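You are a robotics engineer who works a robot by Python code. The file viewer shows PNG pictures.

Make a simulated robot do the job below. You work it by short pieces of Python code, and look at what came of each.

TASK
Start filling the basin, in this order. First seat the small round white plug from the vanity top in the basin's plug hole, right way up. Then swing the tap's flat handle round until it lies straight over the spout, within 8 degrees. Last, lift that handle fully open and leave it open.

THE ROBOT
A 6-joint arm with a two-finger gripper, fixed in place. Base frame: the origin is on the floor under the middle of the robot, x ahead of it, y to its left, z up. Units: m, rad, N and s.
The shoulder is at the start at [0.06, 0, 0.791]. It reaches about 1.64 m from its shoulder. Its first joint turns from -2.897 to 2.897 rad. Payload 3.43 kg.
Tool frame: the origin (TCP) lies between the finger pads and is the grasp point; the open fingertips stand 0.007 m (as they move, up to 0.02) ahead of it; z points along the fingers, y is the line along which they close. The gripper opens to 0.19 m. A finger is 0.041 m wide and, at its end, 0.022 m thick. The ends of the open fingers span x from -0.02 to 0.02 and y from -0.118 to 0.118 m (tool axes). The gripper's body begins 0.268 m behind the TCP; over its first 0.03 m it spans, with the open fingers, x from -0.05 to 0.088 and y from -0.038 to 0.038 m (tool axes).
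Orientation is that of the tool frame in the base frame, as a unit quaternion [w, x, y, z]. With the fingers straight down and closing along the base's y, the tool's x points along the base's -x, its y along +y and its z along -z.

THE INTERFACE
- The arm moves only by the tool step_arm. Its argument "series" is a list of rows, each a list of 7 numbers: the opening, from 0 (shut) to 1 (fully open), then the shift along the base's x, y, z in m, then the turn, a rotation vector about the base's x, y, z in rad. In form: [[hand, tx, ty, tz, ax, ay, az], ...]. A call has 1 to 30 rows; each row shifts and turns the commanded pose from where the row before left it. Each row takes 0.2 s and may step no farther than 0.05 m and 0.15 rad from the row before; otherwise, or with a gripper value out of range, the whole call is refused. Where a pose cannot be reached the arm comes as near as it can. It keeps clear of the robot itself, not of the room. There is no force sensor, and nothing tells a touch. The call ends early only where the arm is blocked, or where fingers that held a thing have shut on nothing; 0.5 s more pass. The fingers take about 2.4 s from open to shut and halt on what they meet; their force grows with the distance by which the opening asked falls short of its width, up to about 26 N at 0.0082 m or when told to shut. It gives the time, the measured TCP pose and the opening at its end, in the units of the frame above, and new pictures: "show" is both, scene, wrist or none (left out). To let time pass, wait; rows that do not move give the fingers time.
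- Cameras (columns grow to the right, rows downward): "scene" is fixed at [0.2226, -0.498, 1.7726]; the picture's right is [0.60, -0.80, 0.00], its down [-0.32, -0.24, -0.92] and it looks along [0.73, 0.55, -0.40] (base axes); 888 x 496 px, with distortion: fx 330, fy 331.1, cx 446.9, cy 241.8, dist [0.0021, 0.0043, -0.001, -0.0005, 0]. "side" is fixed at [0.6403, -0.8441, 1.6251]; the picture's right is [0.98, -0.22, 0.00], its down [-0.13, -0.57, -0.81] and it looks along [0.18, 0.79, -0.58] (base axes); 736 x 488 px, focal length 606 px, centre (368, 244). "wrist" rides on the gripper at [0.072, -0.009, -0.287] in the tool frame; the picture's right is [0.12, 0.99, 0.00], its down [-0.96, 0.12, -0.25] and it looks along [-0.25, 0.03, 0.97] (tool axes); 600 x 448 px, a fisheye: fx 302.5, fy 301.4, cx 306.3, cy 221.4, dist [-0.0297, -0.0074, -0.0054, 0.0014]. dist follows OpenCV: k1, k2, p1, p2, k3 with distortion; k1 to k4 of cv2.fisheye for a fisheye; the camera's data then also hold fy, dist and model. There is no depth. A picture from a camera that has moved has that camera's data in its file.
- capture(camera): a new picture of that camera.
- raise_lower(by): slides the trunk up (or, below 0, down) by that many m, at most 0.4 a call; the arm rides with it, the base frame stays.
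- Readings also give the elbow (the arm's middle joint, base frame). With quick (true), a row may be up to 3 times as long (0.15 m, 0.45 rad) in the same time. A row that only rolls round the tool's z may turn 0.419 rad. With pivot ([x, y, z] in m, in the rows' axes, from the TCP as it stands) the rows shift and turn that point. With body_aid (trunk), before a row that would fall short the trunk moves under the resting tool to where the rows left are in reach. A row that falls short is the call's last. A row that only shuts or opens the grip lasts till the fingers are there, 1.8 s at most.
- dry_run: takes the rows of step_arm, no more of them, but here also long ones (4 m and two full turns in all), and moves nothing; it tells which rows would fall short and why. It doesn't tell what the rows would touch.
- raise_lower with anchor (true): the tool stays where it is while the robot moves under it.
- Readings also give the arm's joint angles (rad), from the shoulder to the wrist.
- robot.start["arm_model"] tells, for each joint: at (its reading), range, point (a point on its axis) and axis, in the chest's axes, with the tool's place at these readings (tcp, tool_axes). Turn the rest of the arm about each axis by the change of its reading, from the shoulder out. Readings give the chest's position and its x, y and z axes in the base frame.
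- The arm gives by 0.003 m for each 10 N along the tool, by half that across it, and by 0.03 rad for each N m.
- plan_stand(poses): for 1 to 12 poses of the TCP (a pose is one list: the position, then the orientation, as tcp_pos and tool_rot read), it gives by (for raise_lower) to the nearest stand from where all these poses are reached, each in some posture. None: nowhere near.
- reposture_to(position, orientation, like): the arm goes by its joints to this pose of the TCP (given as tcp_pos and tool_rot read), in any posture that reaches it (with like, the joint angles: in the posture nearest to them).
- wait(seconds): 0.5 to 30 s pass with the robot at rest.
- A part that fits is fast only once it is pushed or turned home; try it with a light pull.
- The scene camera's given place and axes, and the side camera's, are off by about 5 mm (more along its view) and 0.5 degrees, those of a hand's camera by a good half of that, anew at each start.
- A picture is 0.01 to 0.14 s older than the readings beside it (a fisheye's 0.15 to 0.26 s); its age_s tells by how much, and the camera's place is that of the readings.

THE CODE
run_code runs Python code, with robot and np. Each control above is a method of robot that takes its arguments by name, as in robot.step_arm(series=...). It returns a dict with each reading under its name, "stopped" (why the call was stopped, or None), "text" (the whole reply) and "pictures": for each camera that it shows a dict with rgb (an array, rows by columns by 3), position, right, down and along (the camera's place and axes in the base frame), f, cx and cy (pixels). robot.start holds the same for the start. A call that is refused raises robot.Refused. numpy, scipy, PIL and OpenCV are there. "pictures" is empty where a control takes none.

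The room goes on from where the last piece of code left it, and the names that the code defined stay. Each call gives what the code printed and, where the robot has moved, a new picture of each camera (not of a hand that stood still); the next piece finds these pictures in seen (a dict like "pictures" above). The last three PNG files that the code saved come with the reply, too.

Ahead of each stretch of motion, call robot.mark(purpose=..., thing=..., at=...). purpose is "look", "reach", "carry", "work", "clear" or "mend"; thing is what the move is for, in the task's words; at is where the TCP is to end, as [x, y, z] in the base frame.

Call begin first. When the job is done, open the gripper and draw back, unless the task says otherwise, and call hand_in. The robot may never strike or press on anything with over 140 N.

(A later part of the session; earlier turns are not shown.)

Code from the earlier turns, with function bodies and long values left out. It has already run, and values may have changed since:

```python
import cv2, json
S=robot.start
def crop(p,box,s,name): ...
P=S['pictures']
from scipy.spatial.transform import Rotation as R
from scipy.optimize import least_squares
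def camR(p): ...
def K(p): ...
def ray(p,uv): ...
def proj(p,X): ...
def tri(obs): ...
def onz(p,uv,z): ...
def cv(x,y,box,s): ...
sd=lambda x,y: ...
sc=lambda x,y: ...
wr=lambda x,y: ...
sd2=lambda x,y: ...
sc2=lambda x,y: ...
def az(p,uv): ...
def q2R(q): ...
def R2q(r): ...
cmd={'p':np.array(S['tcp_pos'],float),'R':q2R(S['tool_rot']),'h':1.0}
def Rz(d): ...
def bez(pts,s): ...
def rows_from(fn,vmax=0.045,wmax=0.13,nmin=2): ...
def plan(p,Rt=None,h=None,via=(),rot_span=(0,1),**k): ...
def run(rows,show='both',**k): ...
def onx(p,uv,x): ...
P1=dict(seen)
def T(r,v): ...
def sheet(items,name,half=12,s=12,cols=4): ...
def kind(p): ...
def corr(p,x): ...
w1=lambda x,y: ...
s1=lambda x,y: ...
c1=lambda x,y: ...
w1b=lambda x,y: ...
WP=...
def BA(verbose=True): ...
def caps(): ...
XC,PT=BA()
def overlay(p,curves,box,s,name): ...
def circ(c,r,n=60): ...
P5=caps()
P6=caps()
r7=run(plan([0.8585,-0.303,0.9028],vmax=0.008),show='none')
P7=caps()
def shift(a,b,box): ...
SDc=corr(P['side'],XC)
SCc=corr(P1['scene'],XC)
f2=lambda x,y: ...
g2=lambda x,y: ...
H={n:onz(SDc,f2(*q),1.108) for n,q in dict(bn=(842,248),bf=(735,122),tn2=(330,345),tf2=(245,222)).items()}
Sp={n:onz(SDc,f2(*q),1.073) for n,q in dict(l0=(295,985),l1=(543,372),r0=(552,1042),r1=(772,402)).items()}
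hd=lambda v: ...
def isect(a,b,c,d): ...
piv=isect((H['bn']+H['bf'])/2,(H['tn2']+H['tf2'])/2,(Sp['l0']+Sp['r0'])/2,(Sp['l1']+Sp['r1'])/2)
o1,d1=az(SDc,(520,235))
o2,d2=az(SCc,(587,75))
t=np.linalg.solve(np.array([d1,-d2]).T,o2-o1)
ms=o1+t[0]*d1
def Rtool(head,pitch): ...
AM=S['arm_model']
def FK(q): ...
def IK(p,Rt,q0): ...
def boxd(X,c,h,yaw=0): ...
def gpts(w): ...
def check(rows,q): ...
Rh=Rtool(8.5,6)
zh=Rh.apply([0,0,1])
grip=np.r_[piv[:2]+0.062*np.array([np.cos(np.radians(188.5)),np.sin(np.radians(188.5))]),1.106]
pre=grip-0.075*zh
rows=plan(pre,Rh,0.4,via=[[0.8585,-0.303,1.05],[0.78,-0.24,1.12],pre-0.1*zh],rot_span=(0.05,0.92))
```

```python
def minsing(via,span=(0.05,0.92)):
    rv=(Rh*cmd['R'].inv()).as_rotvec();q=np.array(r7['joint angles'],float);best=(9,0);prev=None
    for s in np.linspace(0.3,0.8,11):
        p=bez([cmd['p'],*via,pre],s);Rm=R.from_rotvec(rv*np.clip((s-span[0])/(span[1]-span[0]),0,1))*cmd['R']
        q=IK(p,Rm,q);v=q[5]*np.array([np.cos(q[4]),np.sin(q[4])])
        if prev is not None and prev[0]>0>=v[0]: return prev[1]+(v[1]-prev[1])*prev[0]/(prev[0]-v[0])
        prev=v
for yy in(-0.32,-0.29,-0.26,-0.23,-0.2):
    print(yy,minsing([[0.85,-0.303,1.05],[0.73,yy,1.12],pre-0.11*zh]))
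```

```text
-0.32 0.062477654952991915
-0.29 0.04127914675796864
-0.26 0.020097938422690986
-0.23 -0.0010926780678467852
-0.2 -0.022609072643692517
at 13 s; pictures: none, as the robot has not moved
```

```python
rowsA=plan(pre,Rh,0.4,via=[[0.85,-0.303,1.05],[0.73,-0.2315,1.12],pre-0.11*zh],rot_span=(0.05,0.92))
for i,w in enumerate(rowsA): w[0]=0.22 if i<11 else 0.4
def arc(c,axis,deg,turn=True,**k):
    p0,R0,h=cmd['p'].copy(),cmd['R'],cmd['h'];axis=np.array(axis,float);c=np.array(c,float)
    def fn(s):
        Q=R.from_rotvec(axis*np.radians(deg)*s);return c+Q.apply(p0-c),(Q*R0 if turn else R0),h
    return rows_from(fn,**k)
extra=[[0.2,*(grip-pre),0,0,0]];p=grip
for i in range(4):
    p2=piv+Rz(12.5).apply(p-piv);extra.append([0.2,*(p2-p),0,0,np.radians(12.5)]);p=p2
extra.append([0.2,0.01,0.016,0.04,0,0,0])
extra=[[float(v) for v in w] for w in extra]
check(rowsA+extra,r7['joint angles']);print(robot.dry_run(series=rowsA+extra)['text'])
```

```text
[ 0.857 -0.303  0.917] cab 0.027 spout 0.076 rimL 0.135 rimF 0.111 [ 0.36  0.44 -0.    1.38  0.    1.32 -1.76]
[ 0.853 -0.301  0.94 ] cab 0.040 spout 0.071 rimL 0.135 rimF 0.108 [ 0.36  0.41  0.    1.38 -0.01  1.32 -1.78]
[ 0.847 -0.297  0.965] cab 0.076 spout 0.064 rimL 0.134 rimF 0.101 [ 0.34  0.34  0.    1.45 -0.05  1.23 -1.83]
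[ 0.839 -0.291  0.988] cab 0.101 spout 0.060 rimL 0.133 rimF 0.095 [ 0.32  0.27 -0.    1.52 -0.09  1.14 -1.89]
[ 0.83  -0.284  1.009] cab 0.117 spout 0.055 rimL 0.125 rimF 0.088 [ 0.3   0.2  -0.    1.6  -0.13  1.04 -1.94]
[ 0.82  -0.274  1.027] cab 0.131 spout 0.051 rimL 0.117 rimF 0.084 [ 0.28  0.13 -0.    1.68 -0.16  0.94 -1.98]
[ 0.811 -0.263  1.044] cab 0.141 spout 0.047 rimL 0.112 rimF 0.081 [ 0.26  0.07 -0.    1.77 -0.2   0.83 -2.03]
[ 0.802 -0.25   1.059] cab 0.147 spout 0.043 rimL 0.109 rimF 0.082 [ 0.25  0.01 -0.    1.85 -0.23  0.73 -2.07]
[ 0.794 -0.236  1.072] cab 0.150 spout 0.049 rimL 0.109 rimF 0.085 [ 0.23 -0.05 -0.    1.93 -0.27  0.61 -2.11]
[ 0.787 -0.221  1.083] cab 0.148 spout 0.055 rimL 0.109 rimF 0.090 [ 0.22 -0.1  -0.    2.   -0.3   0.5  -2.15]
[ 0.783 -0.206  1.092] cab 0.147 spout 0.067 rimL 0.109 rimF 0.097 [ 0.21 -0.15 -0.    2.08 -0.34  0.38 -2.19]
[ 0.78  -0.189  1.1  ] cab 0.136 spout 0.083 rimL 0.112 rimF 0.095 [ 0.21 -0.18 -0.    2.15 -0.38  0.25 -2.24]
[ 0.779 -0.173  1.106] cab 0.138 spout 0.097 rimL 0.110 rimF 0.105 [ 0.21 -0.21  0.    2.22 -0.43  0.12 -2.28]
[ 0.781 -0.156  1.111] cab 0.139 spout 0.105 rimL 0.109 rimF 0.115 [ 0.22 -0.22  0.    2.28 -0.46 -0.03 -2.33]
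[ 0.786 -0.14   1.114] cab 0.140 spout 0.100 rimL 0.109 rimF 0.123 [ 0.24 -0.22  0.    2.33 -0.51 -0.18 -2.38]
[ 0.793 -0.125  1.117] cab 0.140 spout 0.094 rimL 0.110 rimF 0.131 [ 0.27 -0.21  0.    2.38 -0.56 -0.33 -2.43]
[ 0.803 -0.111  1.118] cab 0.138 spout 0.080 rimL 0.113 rimF 0.136 [ 0.3  -0.17  0.    2.41 -0.61 -0.49 -2.5 ]
[ 0.816 -0.099  1.118] cab 0.135 spout 0.065 rimL 0.116 rimF 0.138 [ 0.34 -0.13  0.    2.44 -0.66 -0.65 -2.57]
[ 0.831 -0.088  1.117] cab 0.116 spout 0.053 rimL 0.119 rimF 0.138 [ 0.37 -0.07  0.    2.44 -0.72 -0.81 -2.64]
[ 0.852 -0.08   1.115] cab 0.098 spout 0.039 rimL 0.119 rimF 0.138 [ 0.35 -0.03  0.    2.42 -0.7  -0.83 -2.69]
[ 0.867 -0.077  1.114] cab 0.089 spout 0.030 rimL 0.117 rimF 0.135 [ 0.33 -0.01  0.    2.41 -0.67 -0.83 -2.7 ]
[ 0.94  -0.066  1.106] cab 0.073 spout 0.011 rimL 0.109 rimF 0.109 [ 0.26  0.08  0.    2.31 -0.59 -0.8  -2.76]
[ 0.944 -0.079  1.106] cab 0.071 spout 0.011 rimL 0.109 rimF 0.109 [ 0.43  0.16  0.    2.22 -1.03 -0.98 -2.5 ]
[ 0.95  -0.091  1.106] cab 0.069 spout 0.011 rimL 0.109 rimF 0.110 [ 0.53  0.26  0.    2.07 -1.32 -1.17 -2.35]
[ 0.959 -0.101  1.106] cab 0.065 spout 0.011 rimL 0.109 rimF 0.100 [ 0.58  0.37  0.    1.88 -1.53 -1.36 -2.24]
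[ 0.969 -0.109  1.106] cab 0.060 spout 0.011 rimL 0.109 rimF 0.117 [ 0.59  0.5   0.    1.66 -1.68 -1.54 -2.15]
[ 0.979 -0.093  1.146] cab 0.018 spout 0.051 rimL 0.150 rimF 0.157 [ 0.56  0.47  0.    1.62 -1.67 -1.53 -2.09]
every row is in reach
at 13 s; pictures: scene, wrist, side
```

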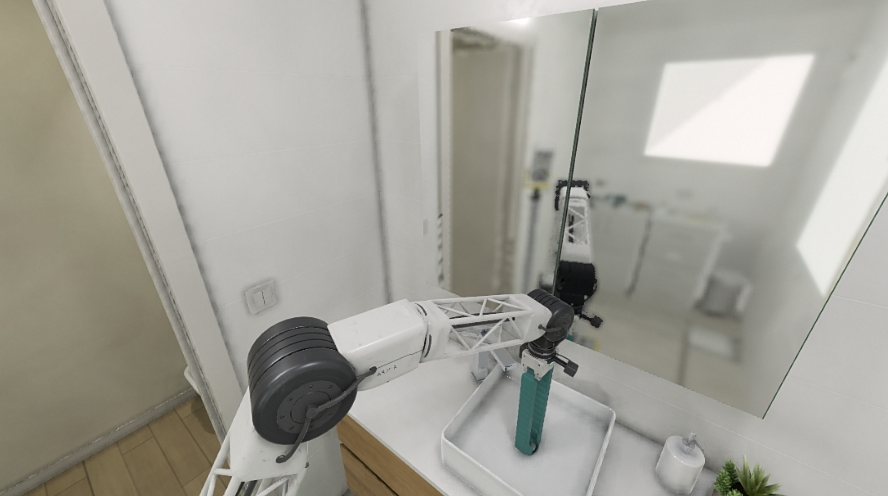

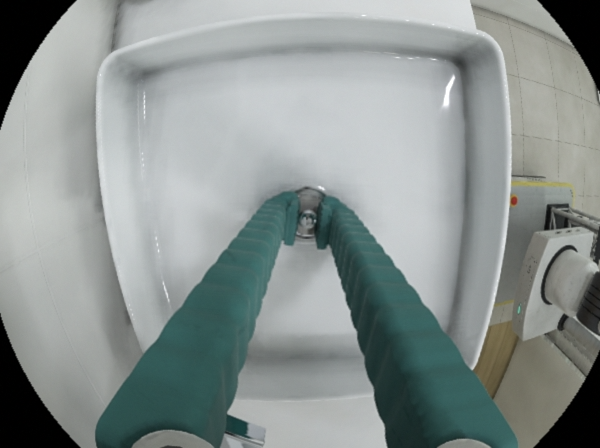

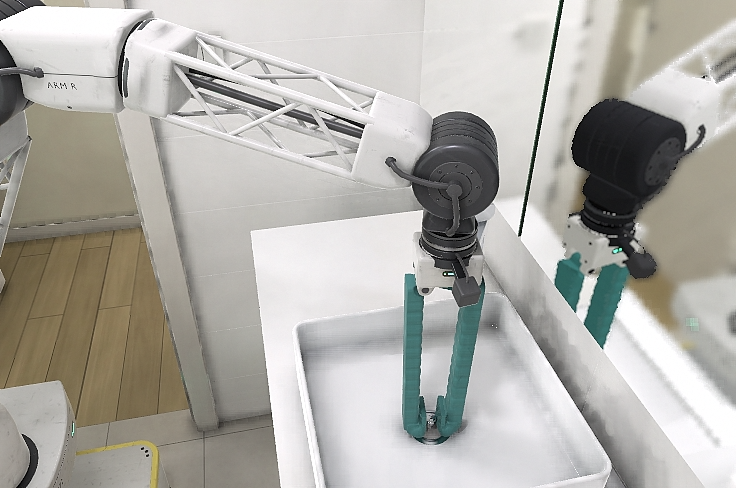

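```python
robot.mark(purpose='clear',thing='small round white plug',at=[0.8585,-0.303,0.9028])
r8=run([[0.22,0,0,0,0,0,0]],show='none');P8=caps()
crop(P8['wrist'],(270,170,350,250),13,'a.png');crop(P8['side'],(395,385,470,455),14,'b.png')
```

```text
clock: 14.3
tcp_pos: [0.8588, -0.3021, 0.903]
tool_rot: [-0.003, -0.644, 0.765, 0.0]
gripper_width: 0.0419
joint angles: [0.361, 0.447, 0.0, 1.393, -0.003, 1.304, -1.759]
elbow: [0.383, -0.1231, 1.4104]
joints allow a turn about the tool's z of: [4.712, -1.222]
trunk travel left (down, up): [-0.166, 0.074]
chest position: [0.0002, 0.0002, 0.7925]
chest axes: [[1.0, 0.0005, -0.0001], [-0.0005, 1.0, 0.0001], [0.0001, -0.0001, 1.0]]
cmd [ 0.8585 -0.303   0.9028] err [0.0003 0.0009 0.0002] rot err [-0.0039  0.0046  0.0032]
at 14 s; pictures: scene, wrist, side, a.png, b.png
```

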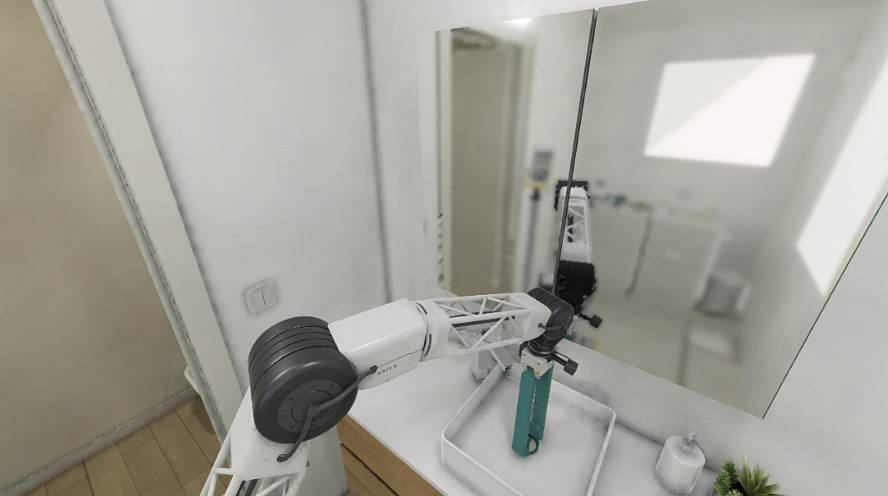

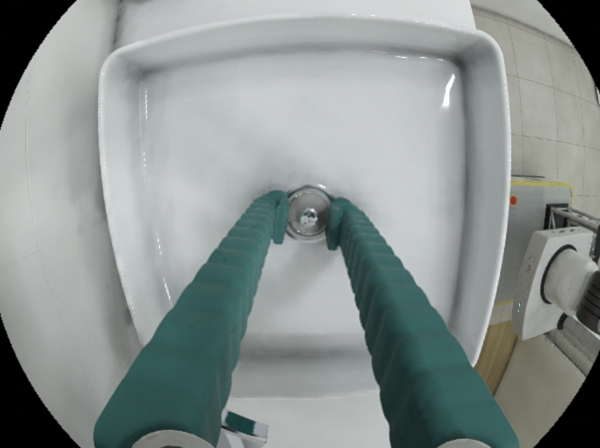

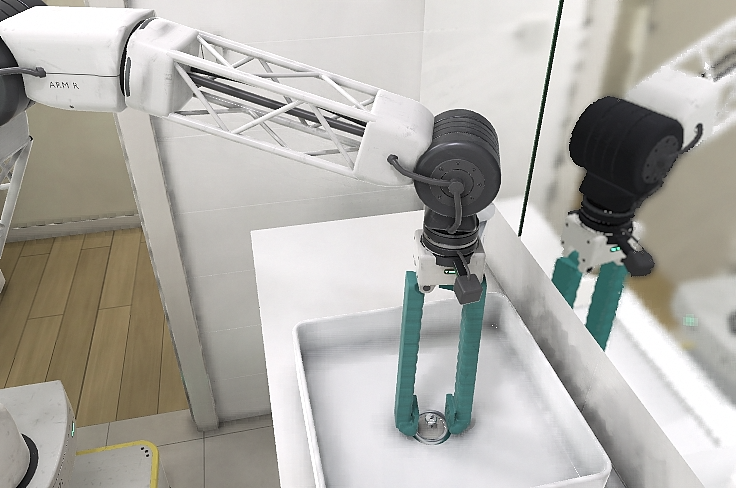

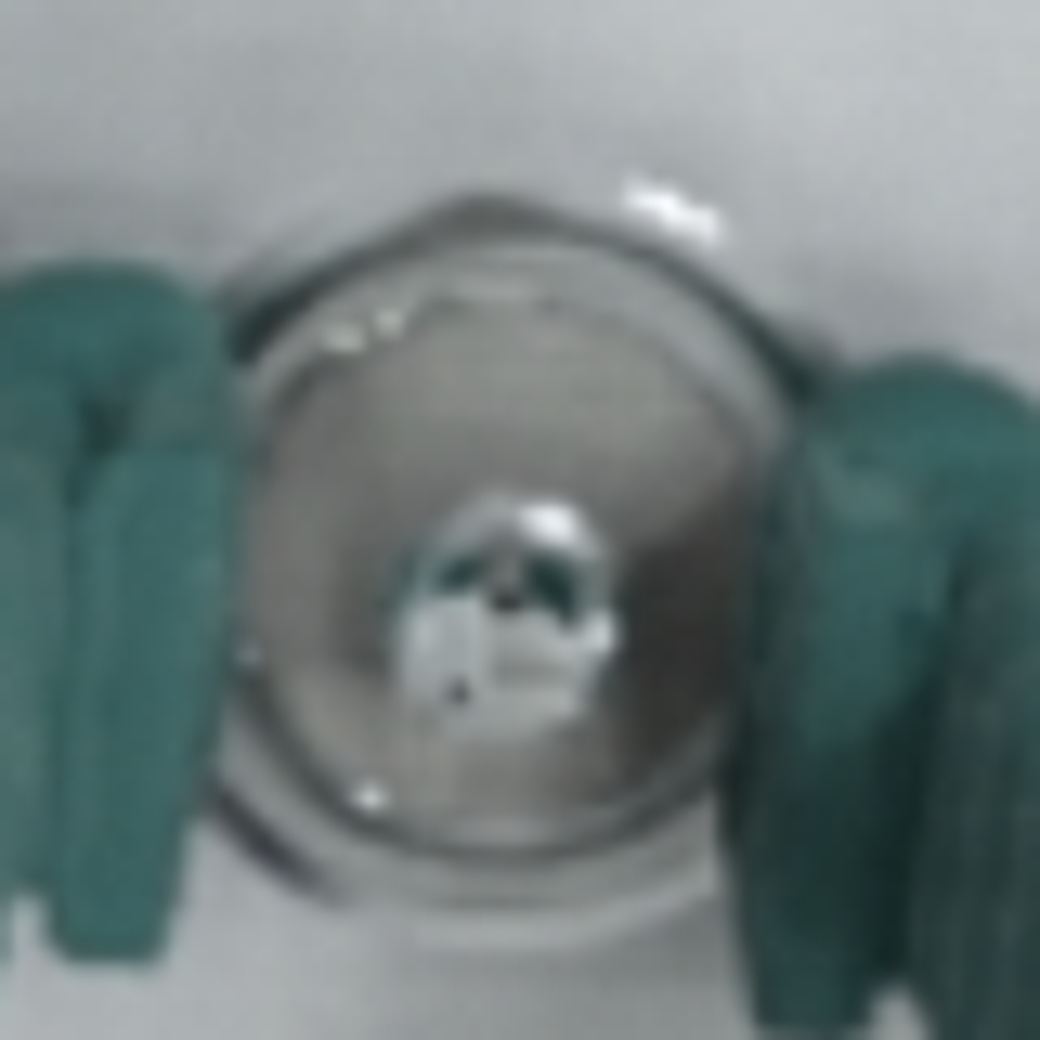

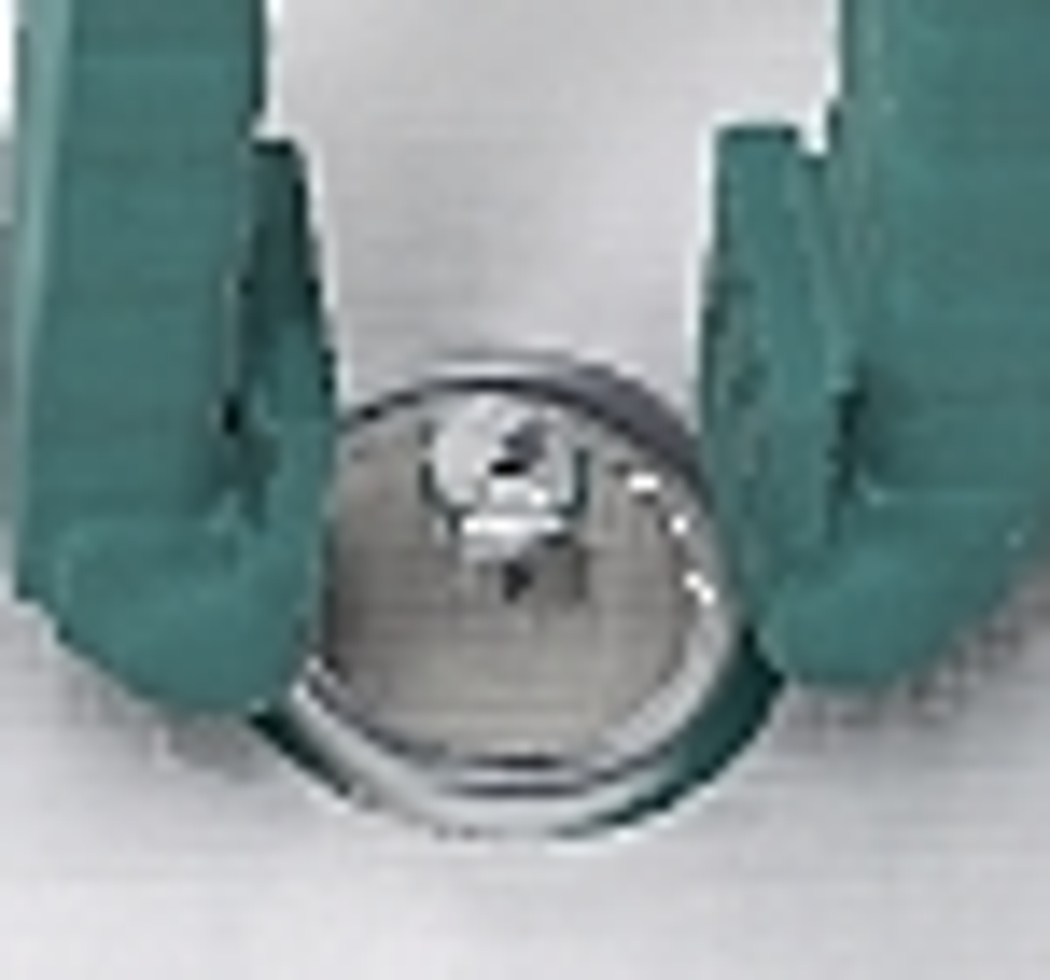

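```python
robot.mark(purpose='reach',thing="tap's flat handle",at=[float(v) for v in grip])
r9=run(rowsA,show='none');P9=caps()
crop(P9['wrist'],(240,150,390,280),8,'a.png');crop(P9['side'],(350,170,510,310),7,'b.png');crop(P9['scene'],(420,300,530,390),10,'c.png')
```

```text
clock: 19.0
tcp_pos: [0.8688, -0.0761, 1.1169]
tool_rot: [-0.049, 0.744, 0.055, 0.664]
gripper_width: 0.076
joint angles: [0.328, -0.019, 0.0, 2.398, -0.679, -0.808, -2.69]
elbow: [0.0901, -0.0106, 1.4979]
joints allow a turn about the tool's z of: [5.585, -0.175]
trunk travel left (down, up): [-0.166, 0.074]
chest position: [0.0001, 0.0003, 0.7924]
chest axes: [[1.0, 0.0, 0.0], [0.0, 1.0, 0.0], [0.0, 0.0, 1.0]]
cmd [ 0.8667 -0.0768  1.1138] err [0.0021 0.0007 0.0031] rot err [-0.0014  0.0087 -0.0009]
at 19 s; pictures: scene, wrist, side, a.png, b.png, c.png
```

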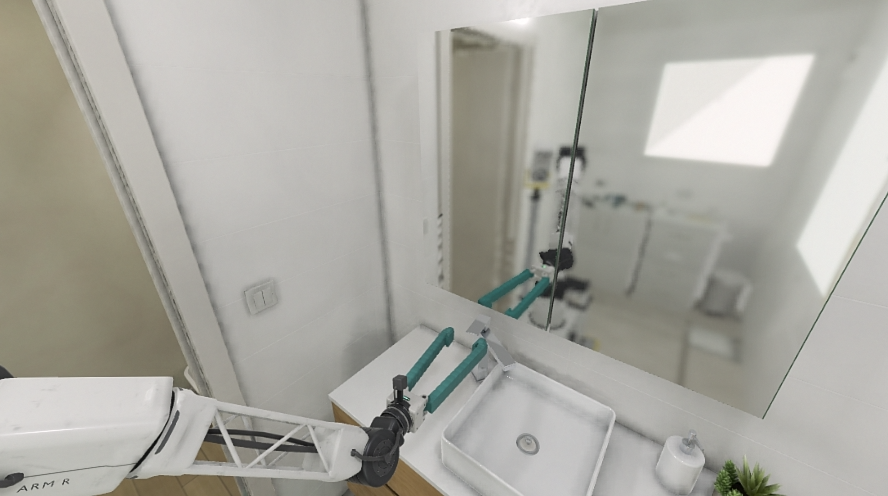

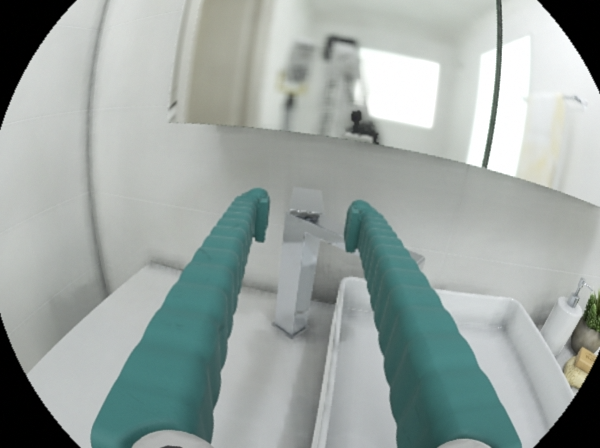

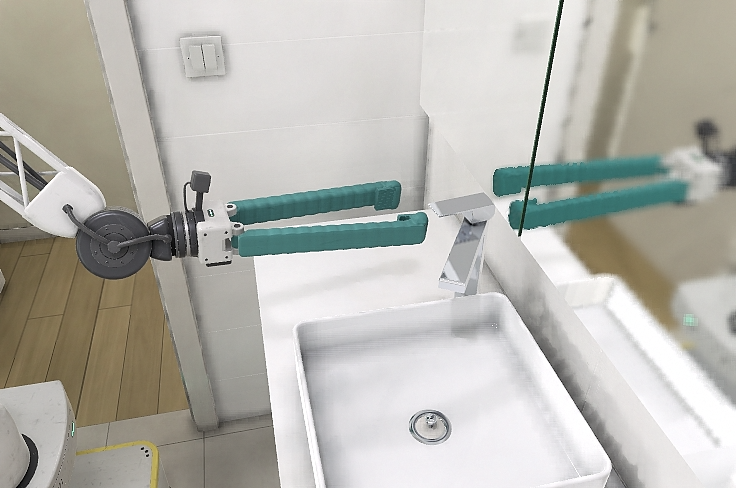

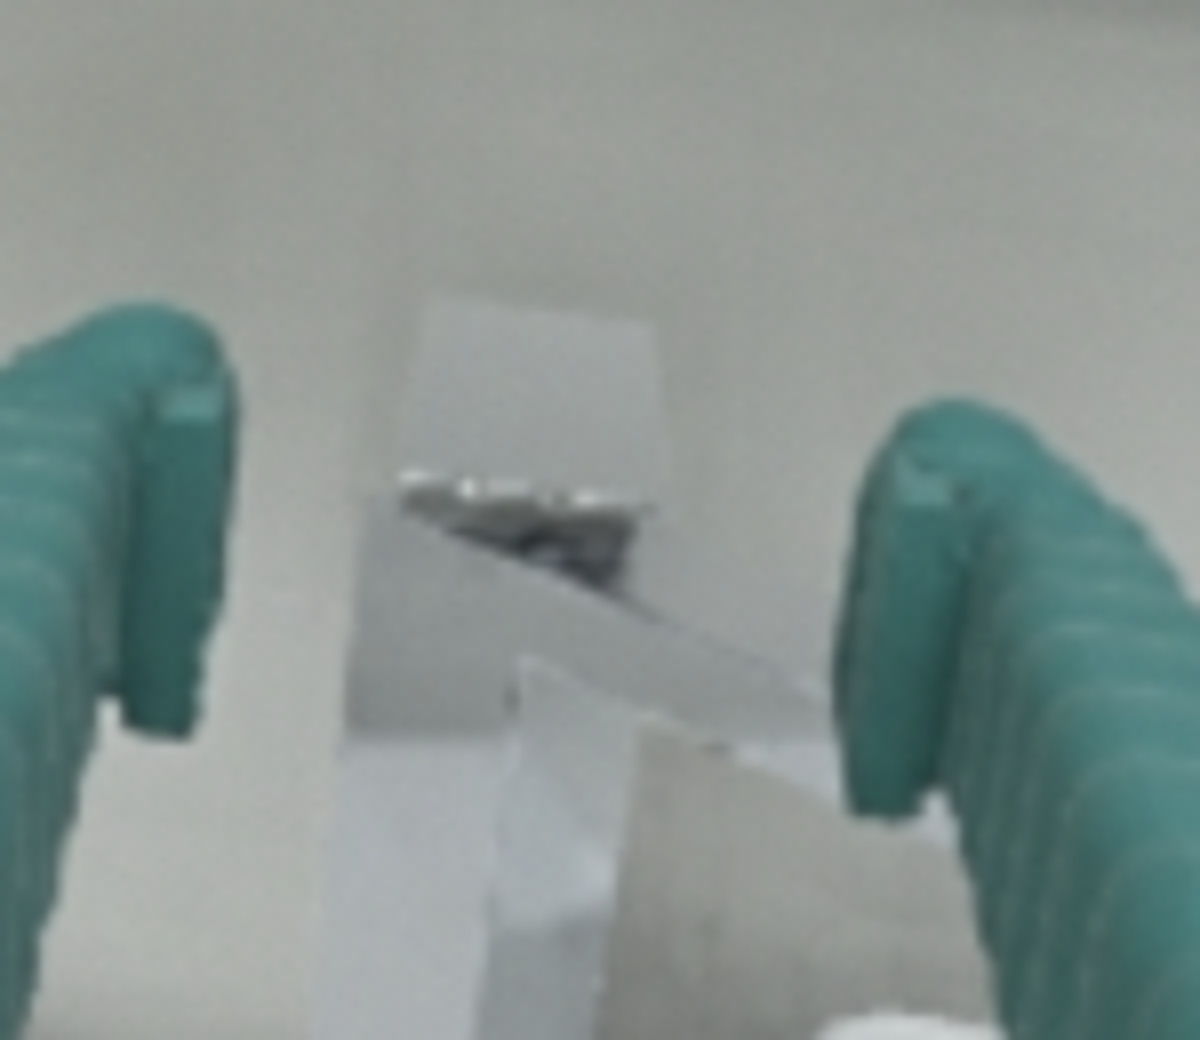

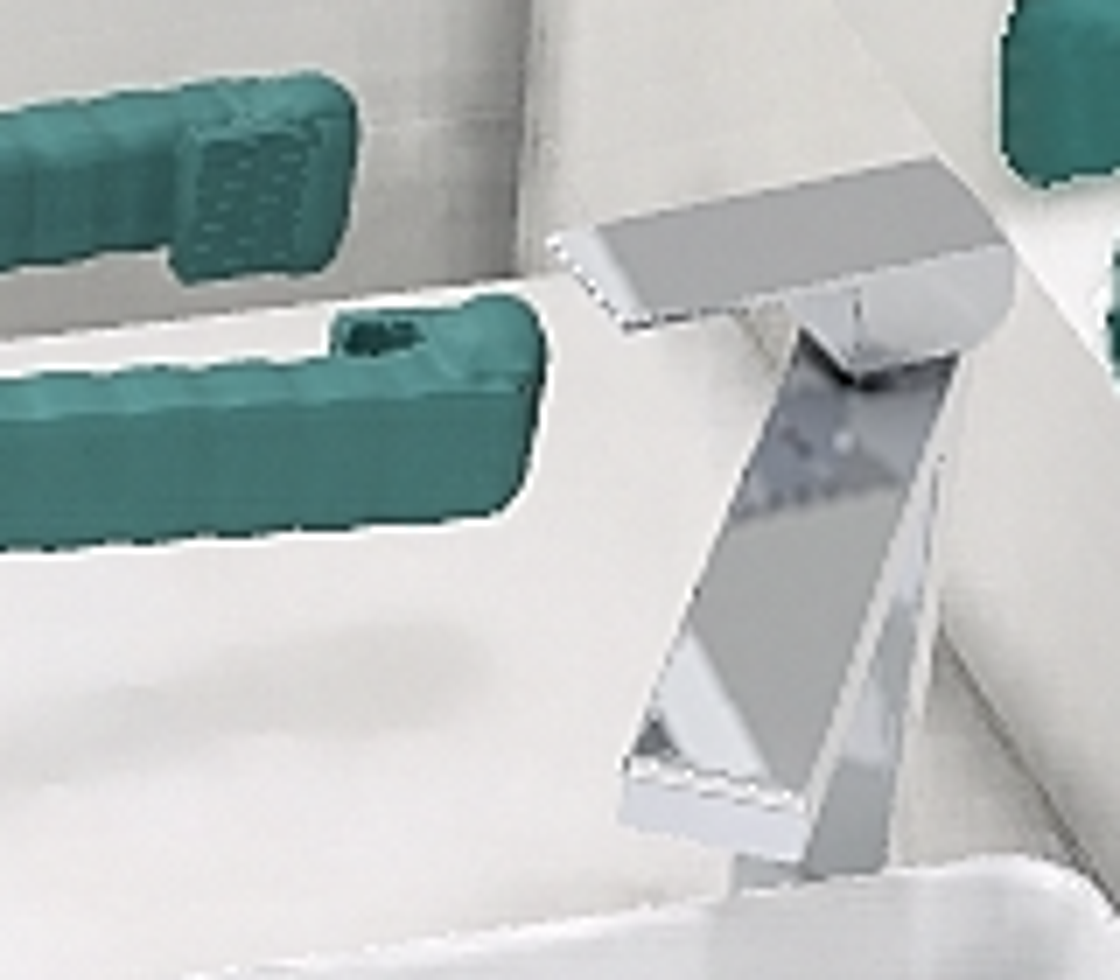

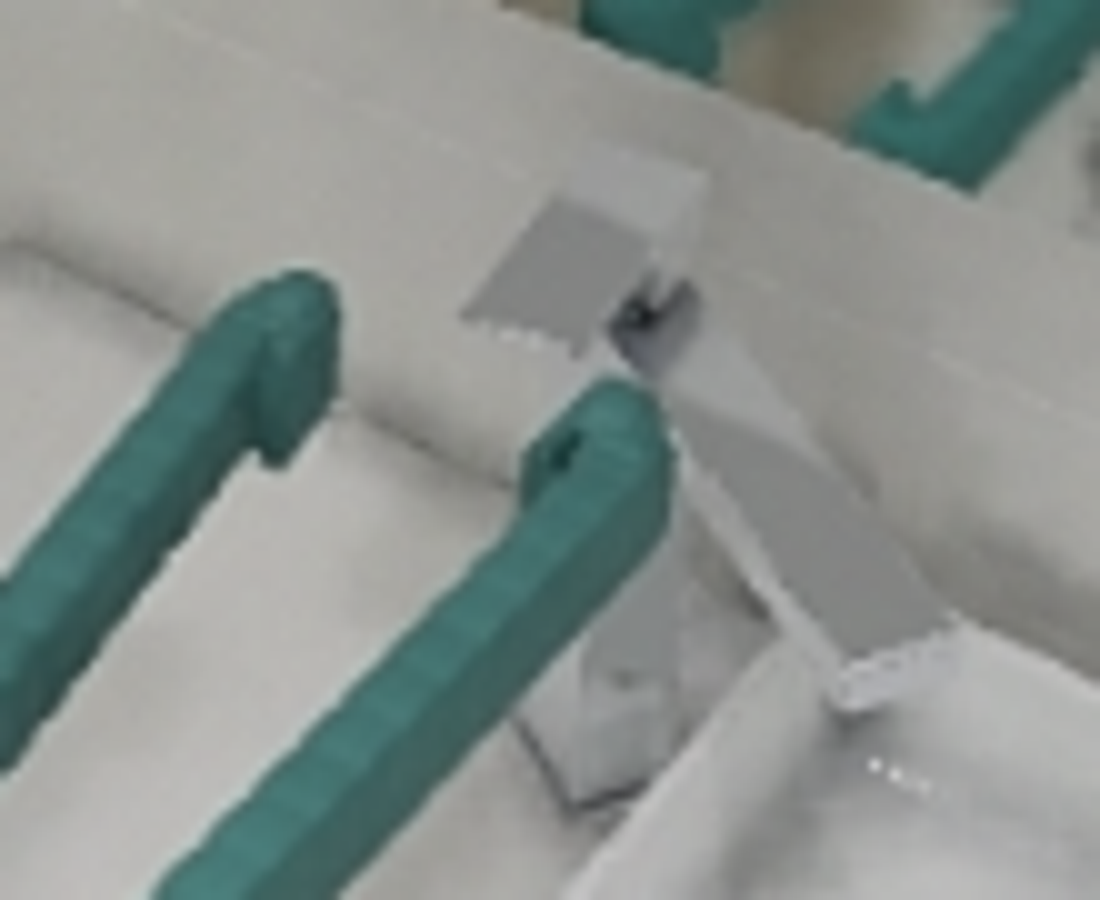

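```python
c=robot.capture(camera='wrist');print(c['text']);W9=c['pictures']['wrist'];print(W9['position'],P9['wrist']['position'],T(r9,[0.072,-0.009,-0.2885]),FK(r9['joint angles'])[0])
w9=lambda x,y:(W9,cv(x,y,(240,150),8))
WP['htipN'].append((*w9(660,510),1));WP['htipF'].append((*w9(392,482),1))
WP['hbackN']=[(*w9(655,322),1),(*sd2(842,248),.7),(*sc2(575,172),1)]
WP['hbackF']=[(*w9(428,297),1),(*sd2(735,122),.7),(*sc2(425,135),1)]
WP['base'].append((W9,(292,338),1.2))
WP['seam']=[(W9,(484,167.5),1),(P['side'],(520,235.5),.8),(P1['scene'],(548,331.5),1)]
WP['knob2']=[(P9['side'],(431,418.7),.7),(P8['wrist'],cv(505,612,(270,170),13),1)]
XC,PT=BA()
tip=(PT['htipN']+PT['htipF'])/2;back=(PT['hbackN']+PT['hbackF'])/2
print(tip,back,hd(tip-back),np.linalg.norm(tip-back))
SDc=corr(P['side'],XC)
Sp={n:onz(SDc,f2(*q),PT['spoutL'][2]) for n,q in dict(l0=(295,985),l1=(543,372),r0=(552,1042),r1=(772,402)).items()}
print(hd(Sp['l0']-Sp['l1']),hd(Sp['r0']-Sp['r1']))
piv=isect(back,tip,(Sp['l0']+Sp['r0'])/2,(Sp['l1']+Sp['r1'])/2);print('pivot',piv,np.linalg.norm(piv-tip),np.linalg.norm(piv-back))
def line(a,b,n=25): return np.linspace(a,b,n)
cur=[(line(PT['htipN'],PT['hbackN']),'red'),(line(PT['htipF'],PT['hbackF']),'red'),(line(Sp['l0'],Sp['l1']),'blue'),(line(Sp['r0'],Sp['r1']),'blue'),(line(piv,piv-[0,0,.25]),'yellow')]
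overlay(W9,cur,(260,170,440,350),6,'a.png')
```

```text
taken
[ 0.5916 -0.1104  1.2194] [ 0.5916 -0.1104  1.2194] [ 0.592  -0.1081  1.2211] [ 0.868  -0.0758  1.1172]
[[ 0.001   0.0034  0.0064 -0.0048  0.0016 -0.0019]
 [ 0.0011  0.0029  0.0003  0.0045  0.0032 -0.0007]
 [ 0.0004 -0.0031 -0.0001 -0.007  -0.0019  0.005 ]] 41.74448831760138
drain [ 0.857  -0.3081  0.8851] sd [0.0012 0.0012 0.0024] [[0.2, -0.3], [0.1, -0.0], [0.2, -0.1]]
corner [0.6299 0.2952 0.8682] sd [0.0008 0.0035 0.0036] [[-0.3, -0.7], [-0.7, -0.2], [-0.7, -0.3], [-0.1, 0.0]]
button [ 0.1076 -0.1903  0.2885] sd [0.0036 0.0018 0.0089] [[-0.8, 0.9], [0.8, 0.5]]
disc [0.671  0.023  0.8752] sd [0.0006 0.0009 0.002 ] [[0.4, -0.1], [0.0, -0.0], [-0.2, -0.2], [-0.2, -0.3], [-0.7, 0.1]]
knob [0.6707 0.0235 0.8921] sd [0.0007 0.001  0.0021] [[1.0, 0.1], [0.2, 0.0], [0.2, 0.1], [0.7, 0.0], [-0.4, -0.1]]
spoutL [ 0.8926 -0.1988  1.0731] sd [0.0012 0.0013 0.0017] [[-0.0, 0.4], [0.4, -0.2], [1.4, 0.7], [0.1, -0.3]]
spoutR [ 0.9256 -0.2183  1.0735] sd [0.0019 0.0024 0.0026] [[0.2, -0.3], [0.3, 0.9], [0.5, -0.1]]
spoutLb [ 0.8924 -0.1989  1.0572] sd [0.0011 0.0011 0.0014] [[0.1, -0.1], [0.1, -0.0], [-0.0, -0.0]]
base [ 0.982  -0.0628  0.8521] sd [0.0053 0.0013 0.0061] [[-0.1, 1.0], [-0.3, -0.2], [-0.9, -0.7]]
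htipN [ 0.9266 -0.0878  1.1054] sd [0.0013 0.0009 0.0012] [[0.2, -0.4], [-0.4, 0.3], [-0.6, -0.6], [-0.6, 0.7]]
htipF [ 0.9201 -0.0487  1.1057] sd [0.0014 0.001  0.0012] [[0.2, -0.4], [-0.2, -0.1], [-0.4, -1.7], [-0.8, 0.4]]
hbackN [ 1.0225 -0.0769  1.1088] sd [0.0018 0.0015 0.0014] [[0.3, 0.3], [0.2, -0.3], [-0.7, 0.7]]
hbackF [ 1.0206 -0.0349  1.1077] sd [0.0019 0.0016 0.0014] [[0.5, 0.2], [0.1, 0.1], [-1.3, -0.8]]
seam [ 0.9602 -0.2852  1.1952] sd [0.0013 0.0012 0.0012] [[-0.5, -1.6], [-0.2, 1.2], [-0.3, -0.6]]
knob2 [ 0.8572 -0.3085  0.9037] sd [0.001  0.0016 0.0035] [[0.1, 0.0], [0.1, 0.0]]
screw [ 0.0232  0.0262 -0.2627] [[-0.1, 0.1], [0.0, 0.0], [0.2, -0.0], [-0.1, 0.0], [0.3, 0.0], [-1.2, -0.7]]
tip57 [0.0153 0.0408 0.0072] [[-0.1, 0.8], [0.6, 0.7], [0.1, -0.3], [-0.2, -0.6], [0.6, 0.6], [1.1, 1.1]]
knobT [ 0.0044 -0.0003 -0.0013] [[-0.7, -1.6], [0.5, 0.2], [0.7, 1.7], [-0.4, -0.1]]
[ 0.9233 -0.0683  1.1055] [ 1.0216 -0.0559  1.1083] 187.15681323756263 0.09904056472374961
238.1760637125687 238.21676715901896
pivot [ 1.0018 -0.0584  1.1077] 0.07909423120662376 0.019946333517125846
at 19 s; pictures: a.png
```

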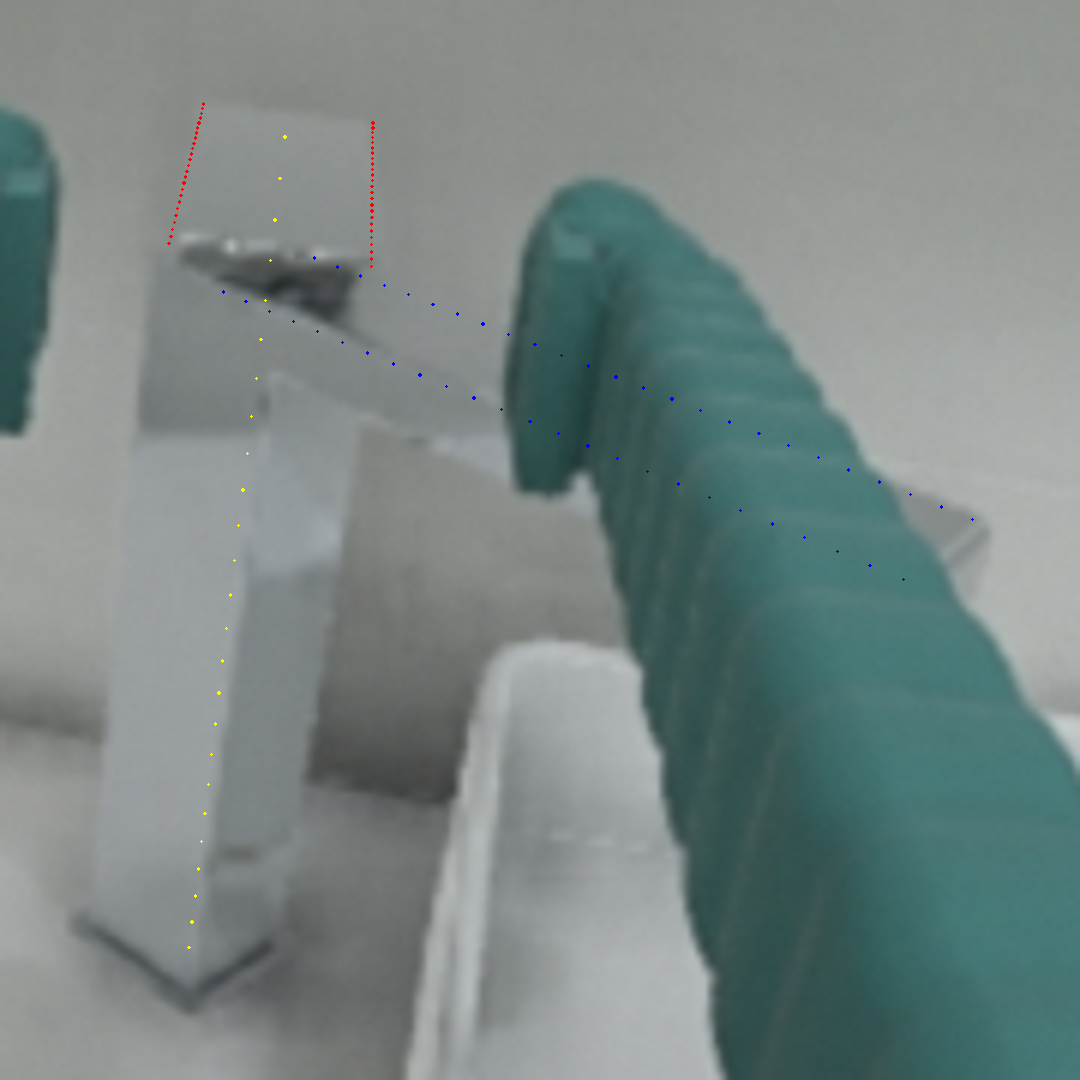

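```python
piv=np.array([1.0018,-0.0578,1.106])
u=lambda d:np.array([np.cos(np.radians(d)),np.sin(np.radians(d)),0])
grip=piv+0.066*u(187.3)-[0.0015,0.0008,0.0035]
Rh=Rtool(7.3,5)
robot.mark(purpose='reach',thing="tap's flat handle",at=[float(v) for v in grip])
r10=run(plan(grip,Rh,0.34,vmax=0.025),show='none');P10=caps()
crop(P10['wrist'],(240,150,390,280),8,'a.png');crop(P10['side'],(380,170,520,310),8,'b.png');crop(P10['scene'],(420,300,530,390),10,'c.png')
```

```text
clock: 20.4
tcp_pos: [0.9341, -0.065, 1.1026]
tool_rot: [-0.045, 0.736, 0.047, 0.674]
gripper_width: 0.0649
joint angles: [0.248, 0.082, 0.0, 2.339, -0.518, -0.826, -2.803]
elbow: [0.1615, -0.0244, 1.4931]
joints allow a turn about the tool's z of: [5.76, -0.175]
trunk travel left (down, up): [-0.166, 0.074]
chest position: [0.0001, 0.0003, 0.7924]
chest axes: [[1.0, 0.0, 0.0], [0.0, 1.0, 0.0], [0.0, 0.0, 1.0]]
cmd [ 0.9348 -0.067   1.1025] err [-0.0007  0.002   0.0001] rot err [0.0028 0.0008 0.0028]
at 20 s; pictures: scene, wrist, side, a.png, b.png, c.png
```

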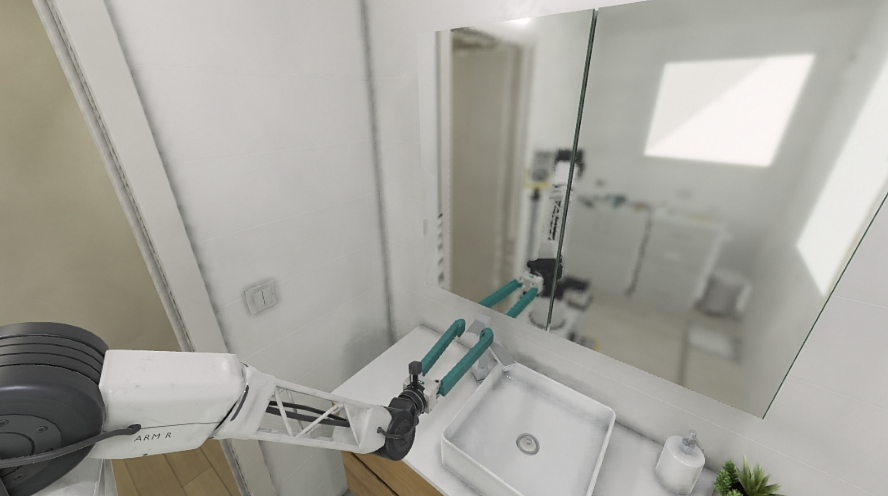

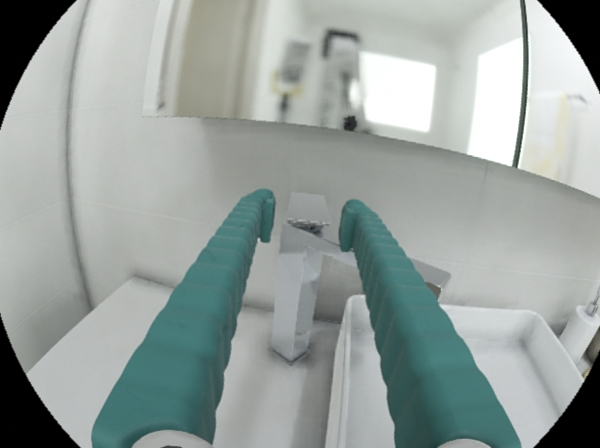

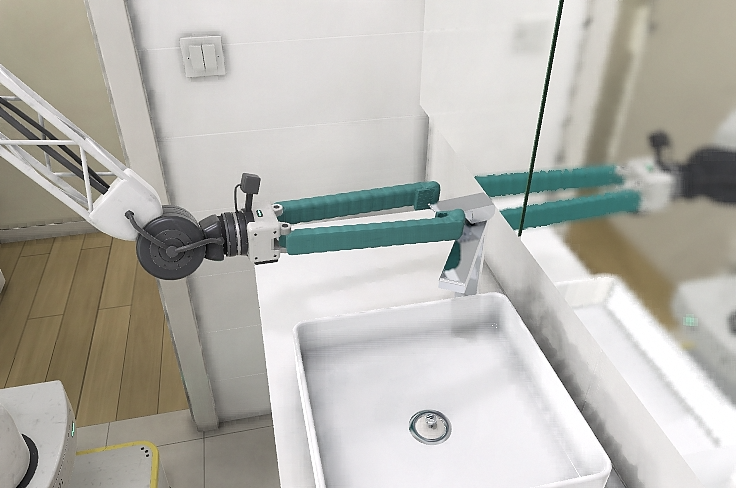

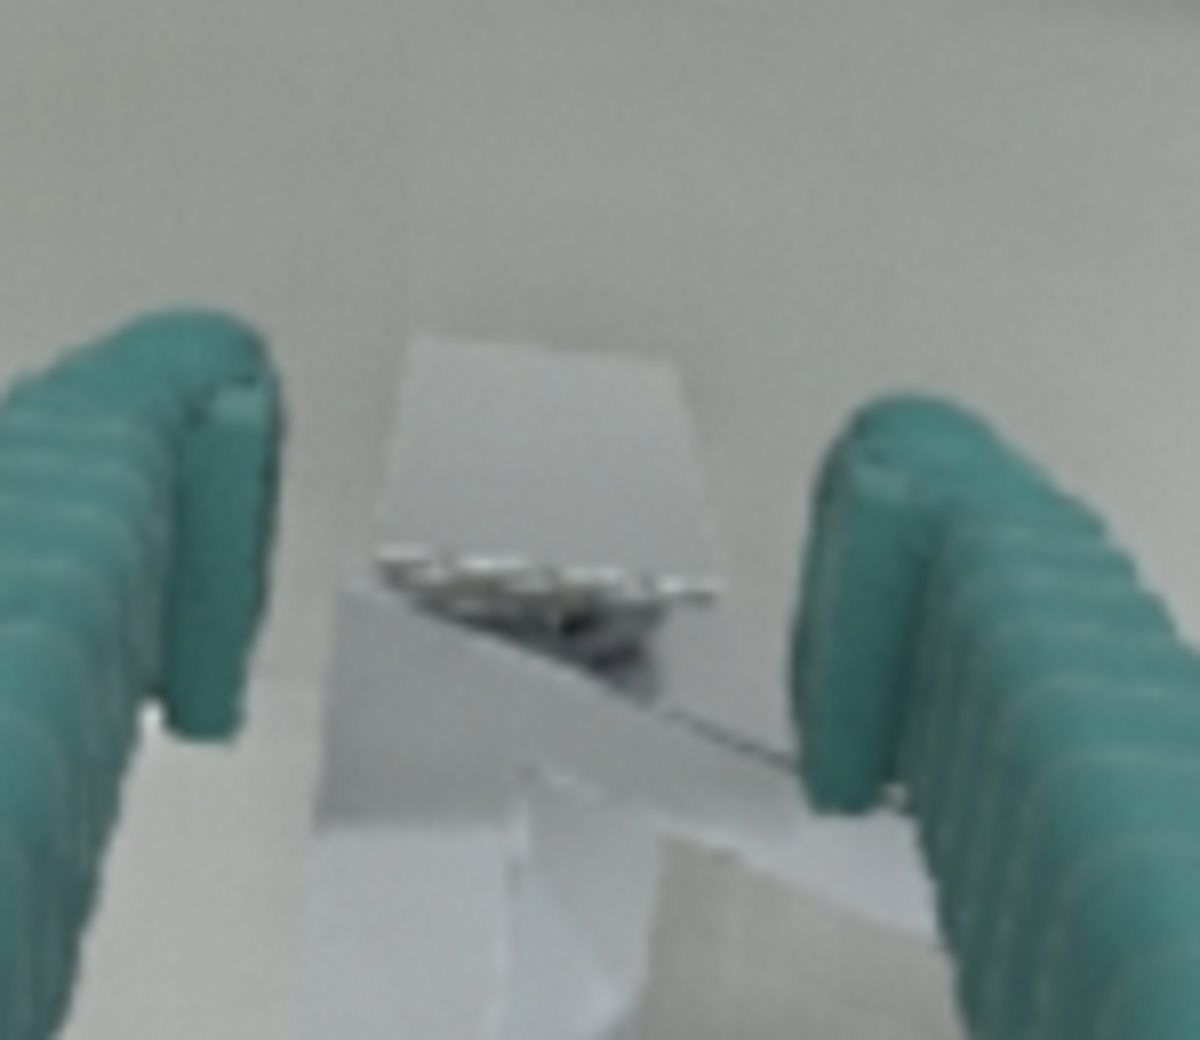

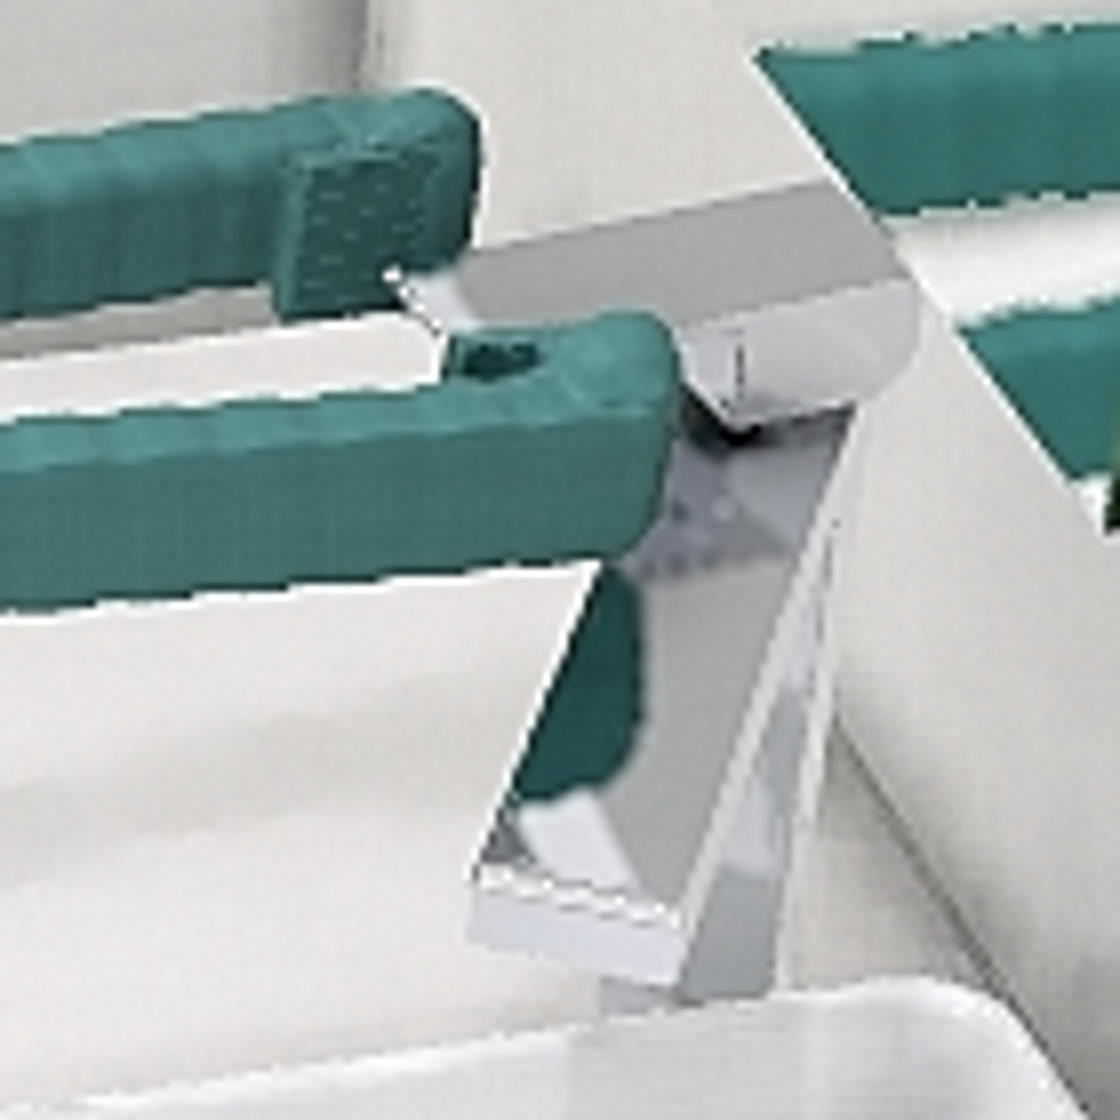

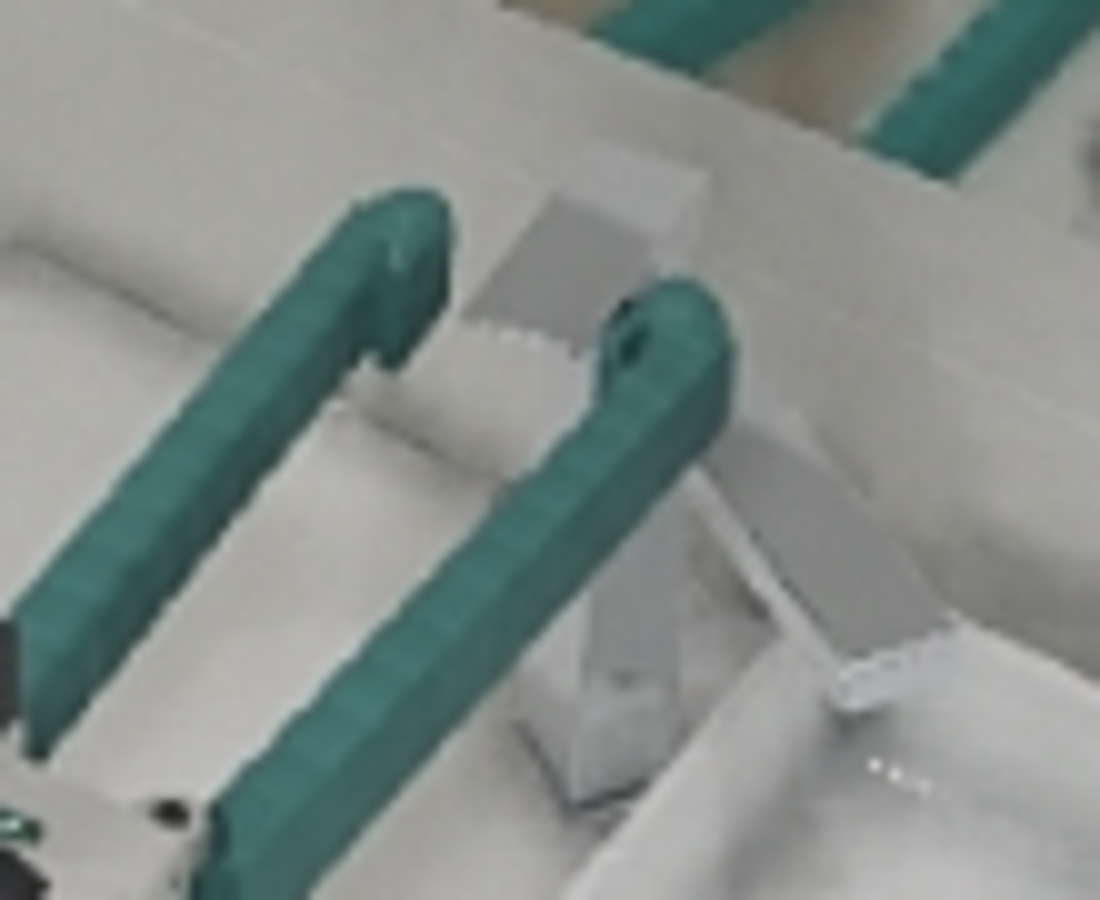

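```python
d=-0.003*u(187.3)+[0,-0.0007,0.001]
robot.mark(purpose='reach',thing="tap's flat handle",at=[float(v) for v in cmd['p']+d])
r11=run([[0.27,*map(float,d),0,0,0],[0,0,0,0,0,0,0]],show='none');P11=caps()
crop(P11['wrist'],(240,150,390,280),8,'a.png');crop(P11['side'],(380,170,520,310),8,'b.png')
```

```text
clock: 21.5
tcp_pos: [0.9381, -0.0647, 1.1023]
tool_rot: [-0.044, 0.737, 0.045, 0.673]
gripper_width: 0.0407
joint angles: [0.248, 0.086, 0.0, 2.334, -0.522, -0.824, -2.801]
elbow: [0.1644, -0.0285, 1.4924]
joints allow a turn about the tool's z of: [5.76, -0.175]
trunk travel left (down, up): [-0.166, 0.074]
chest position: [0.0001, 0.0003, 0.7925]
chest axes: [[1.0, 0.0, 0.0], [0.0, 1.0, 0.0], [0.0, 0.0, 1.0]]
cmd [ 0.9378 -0.0673  1.1035] err [ 0.0003  0.0026 -0.0012] rot err [ 0.0038  0.0037 -0.0015]
at 22 s; pictures: scene, wrist, side, a.png, b.png
```

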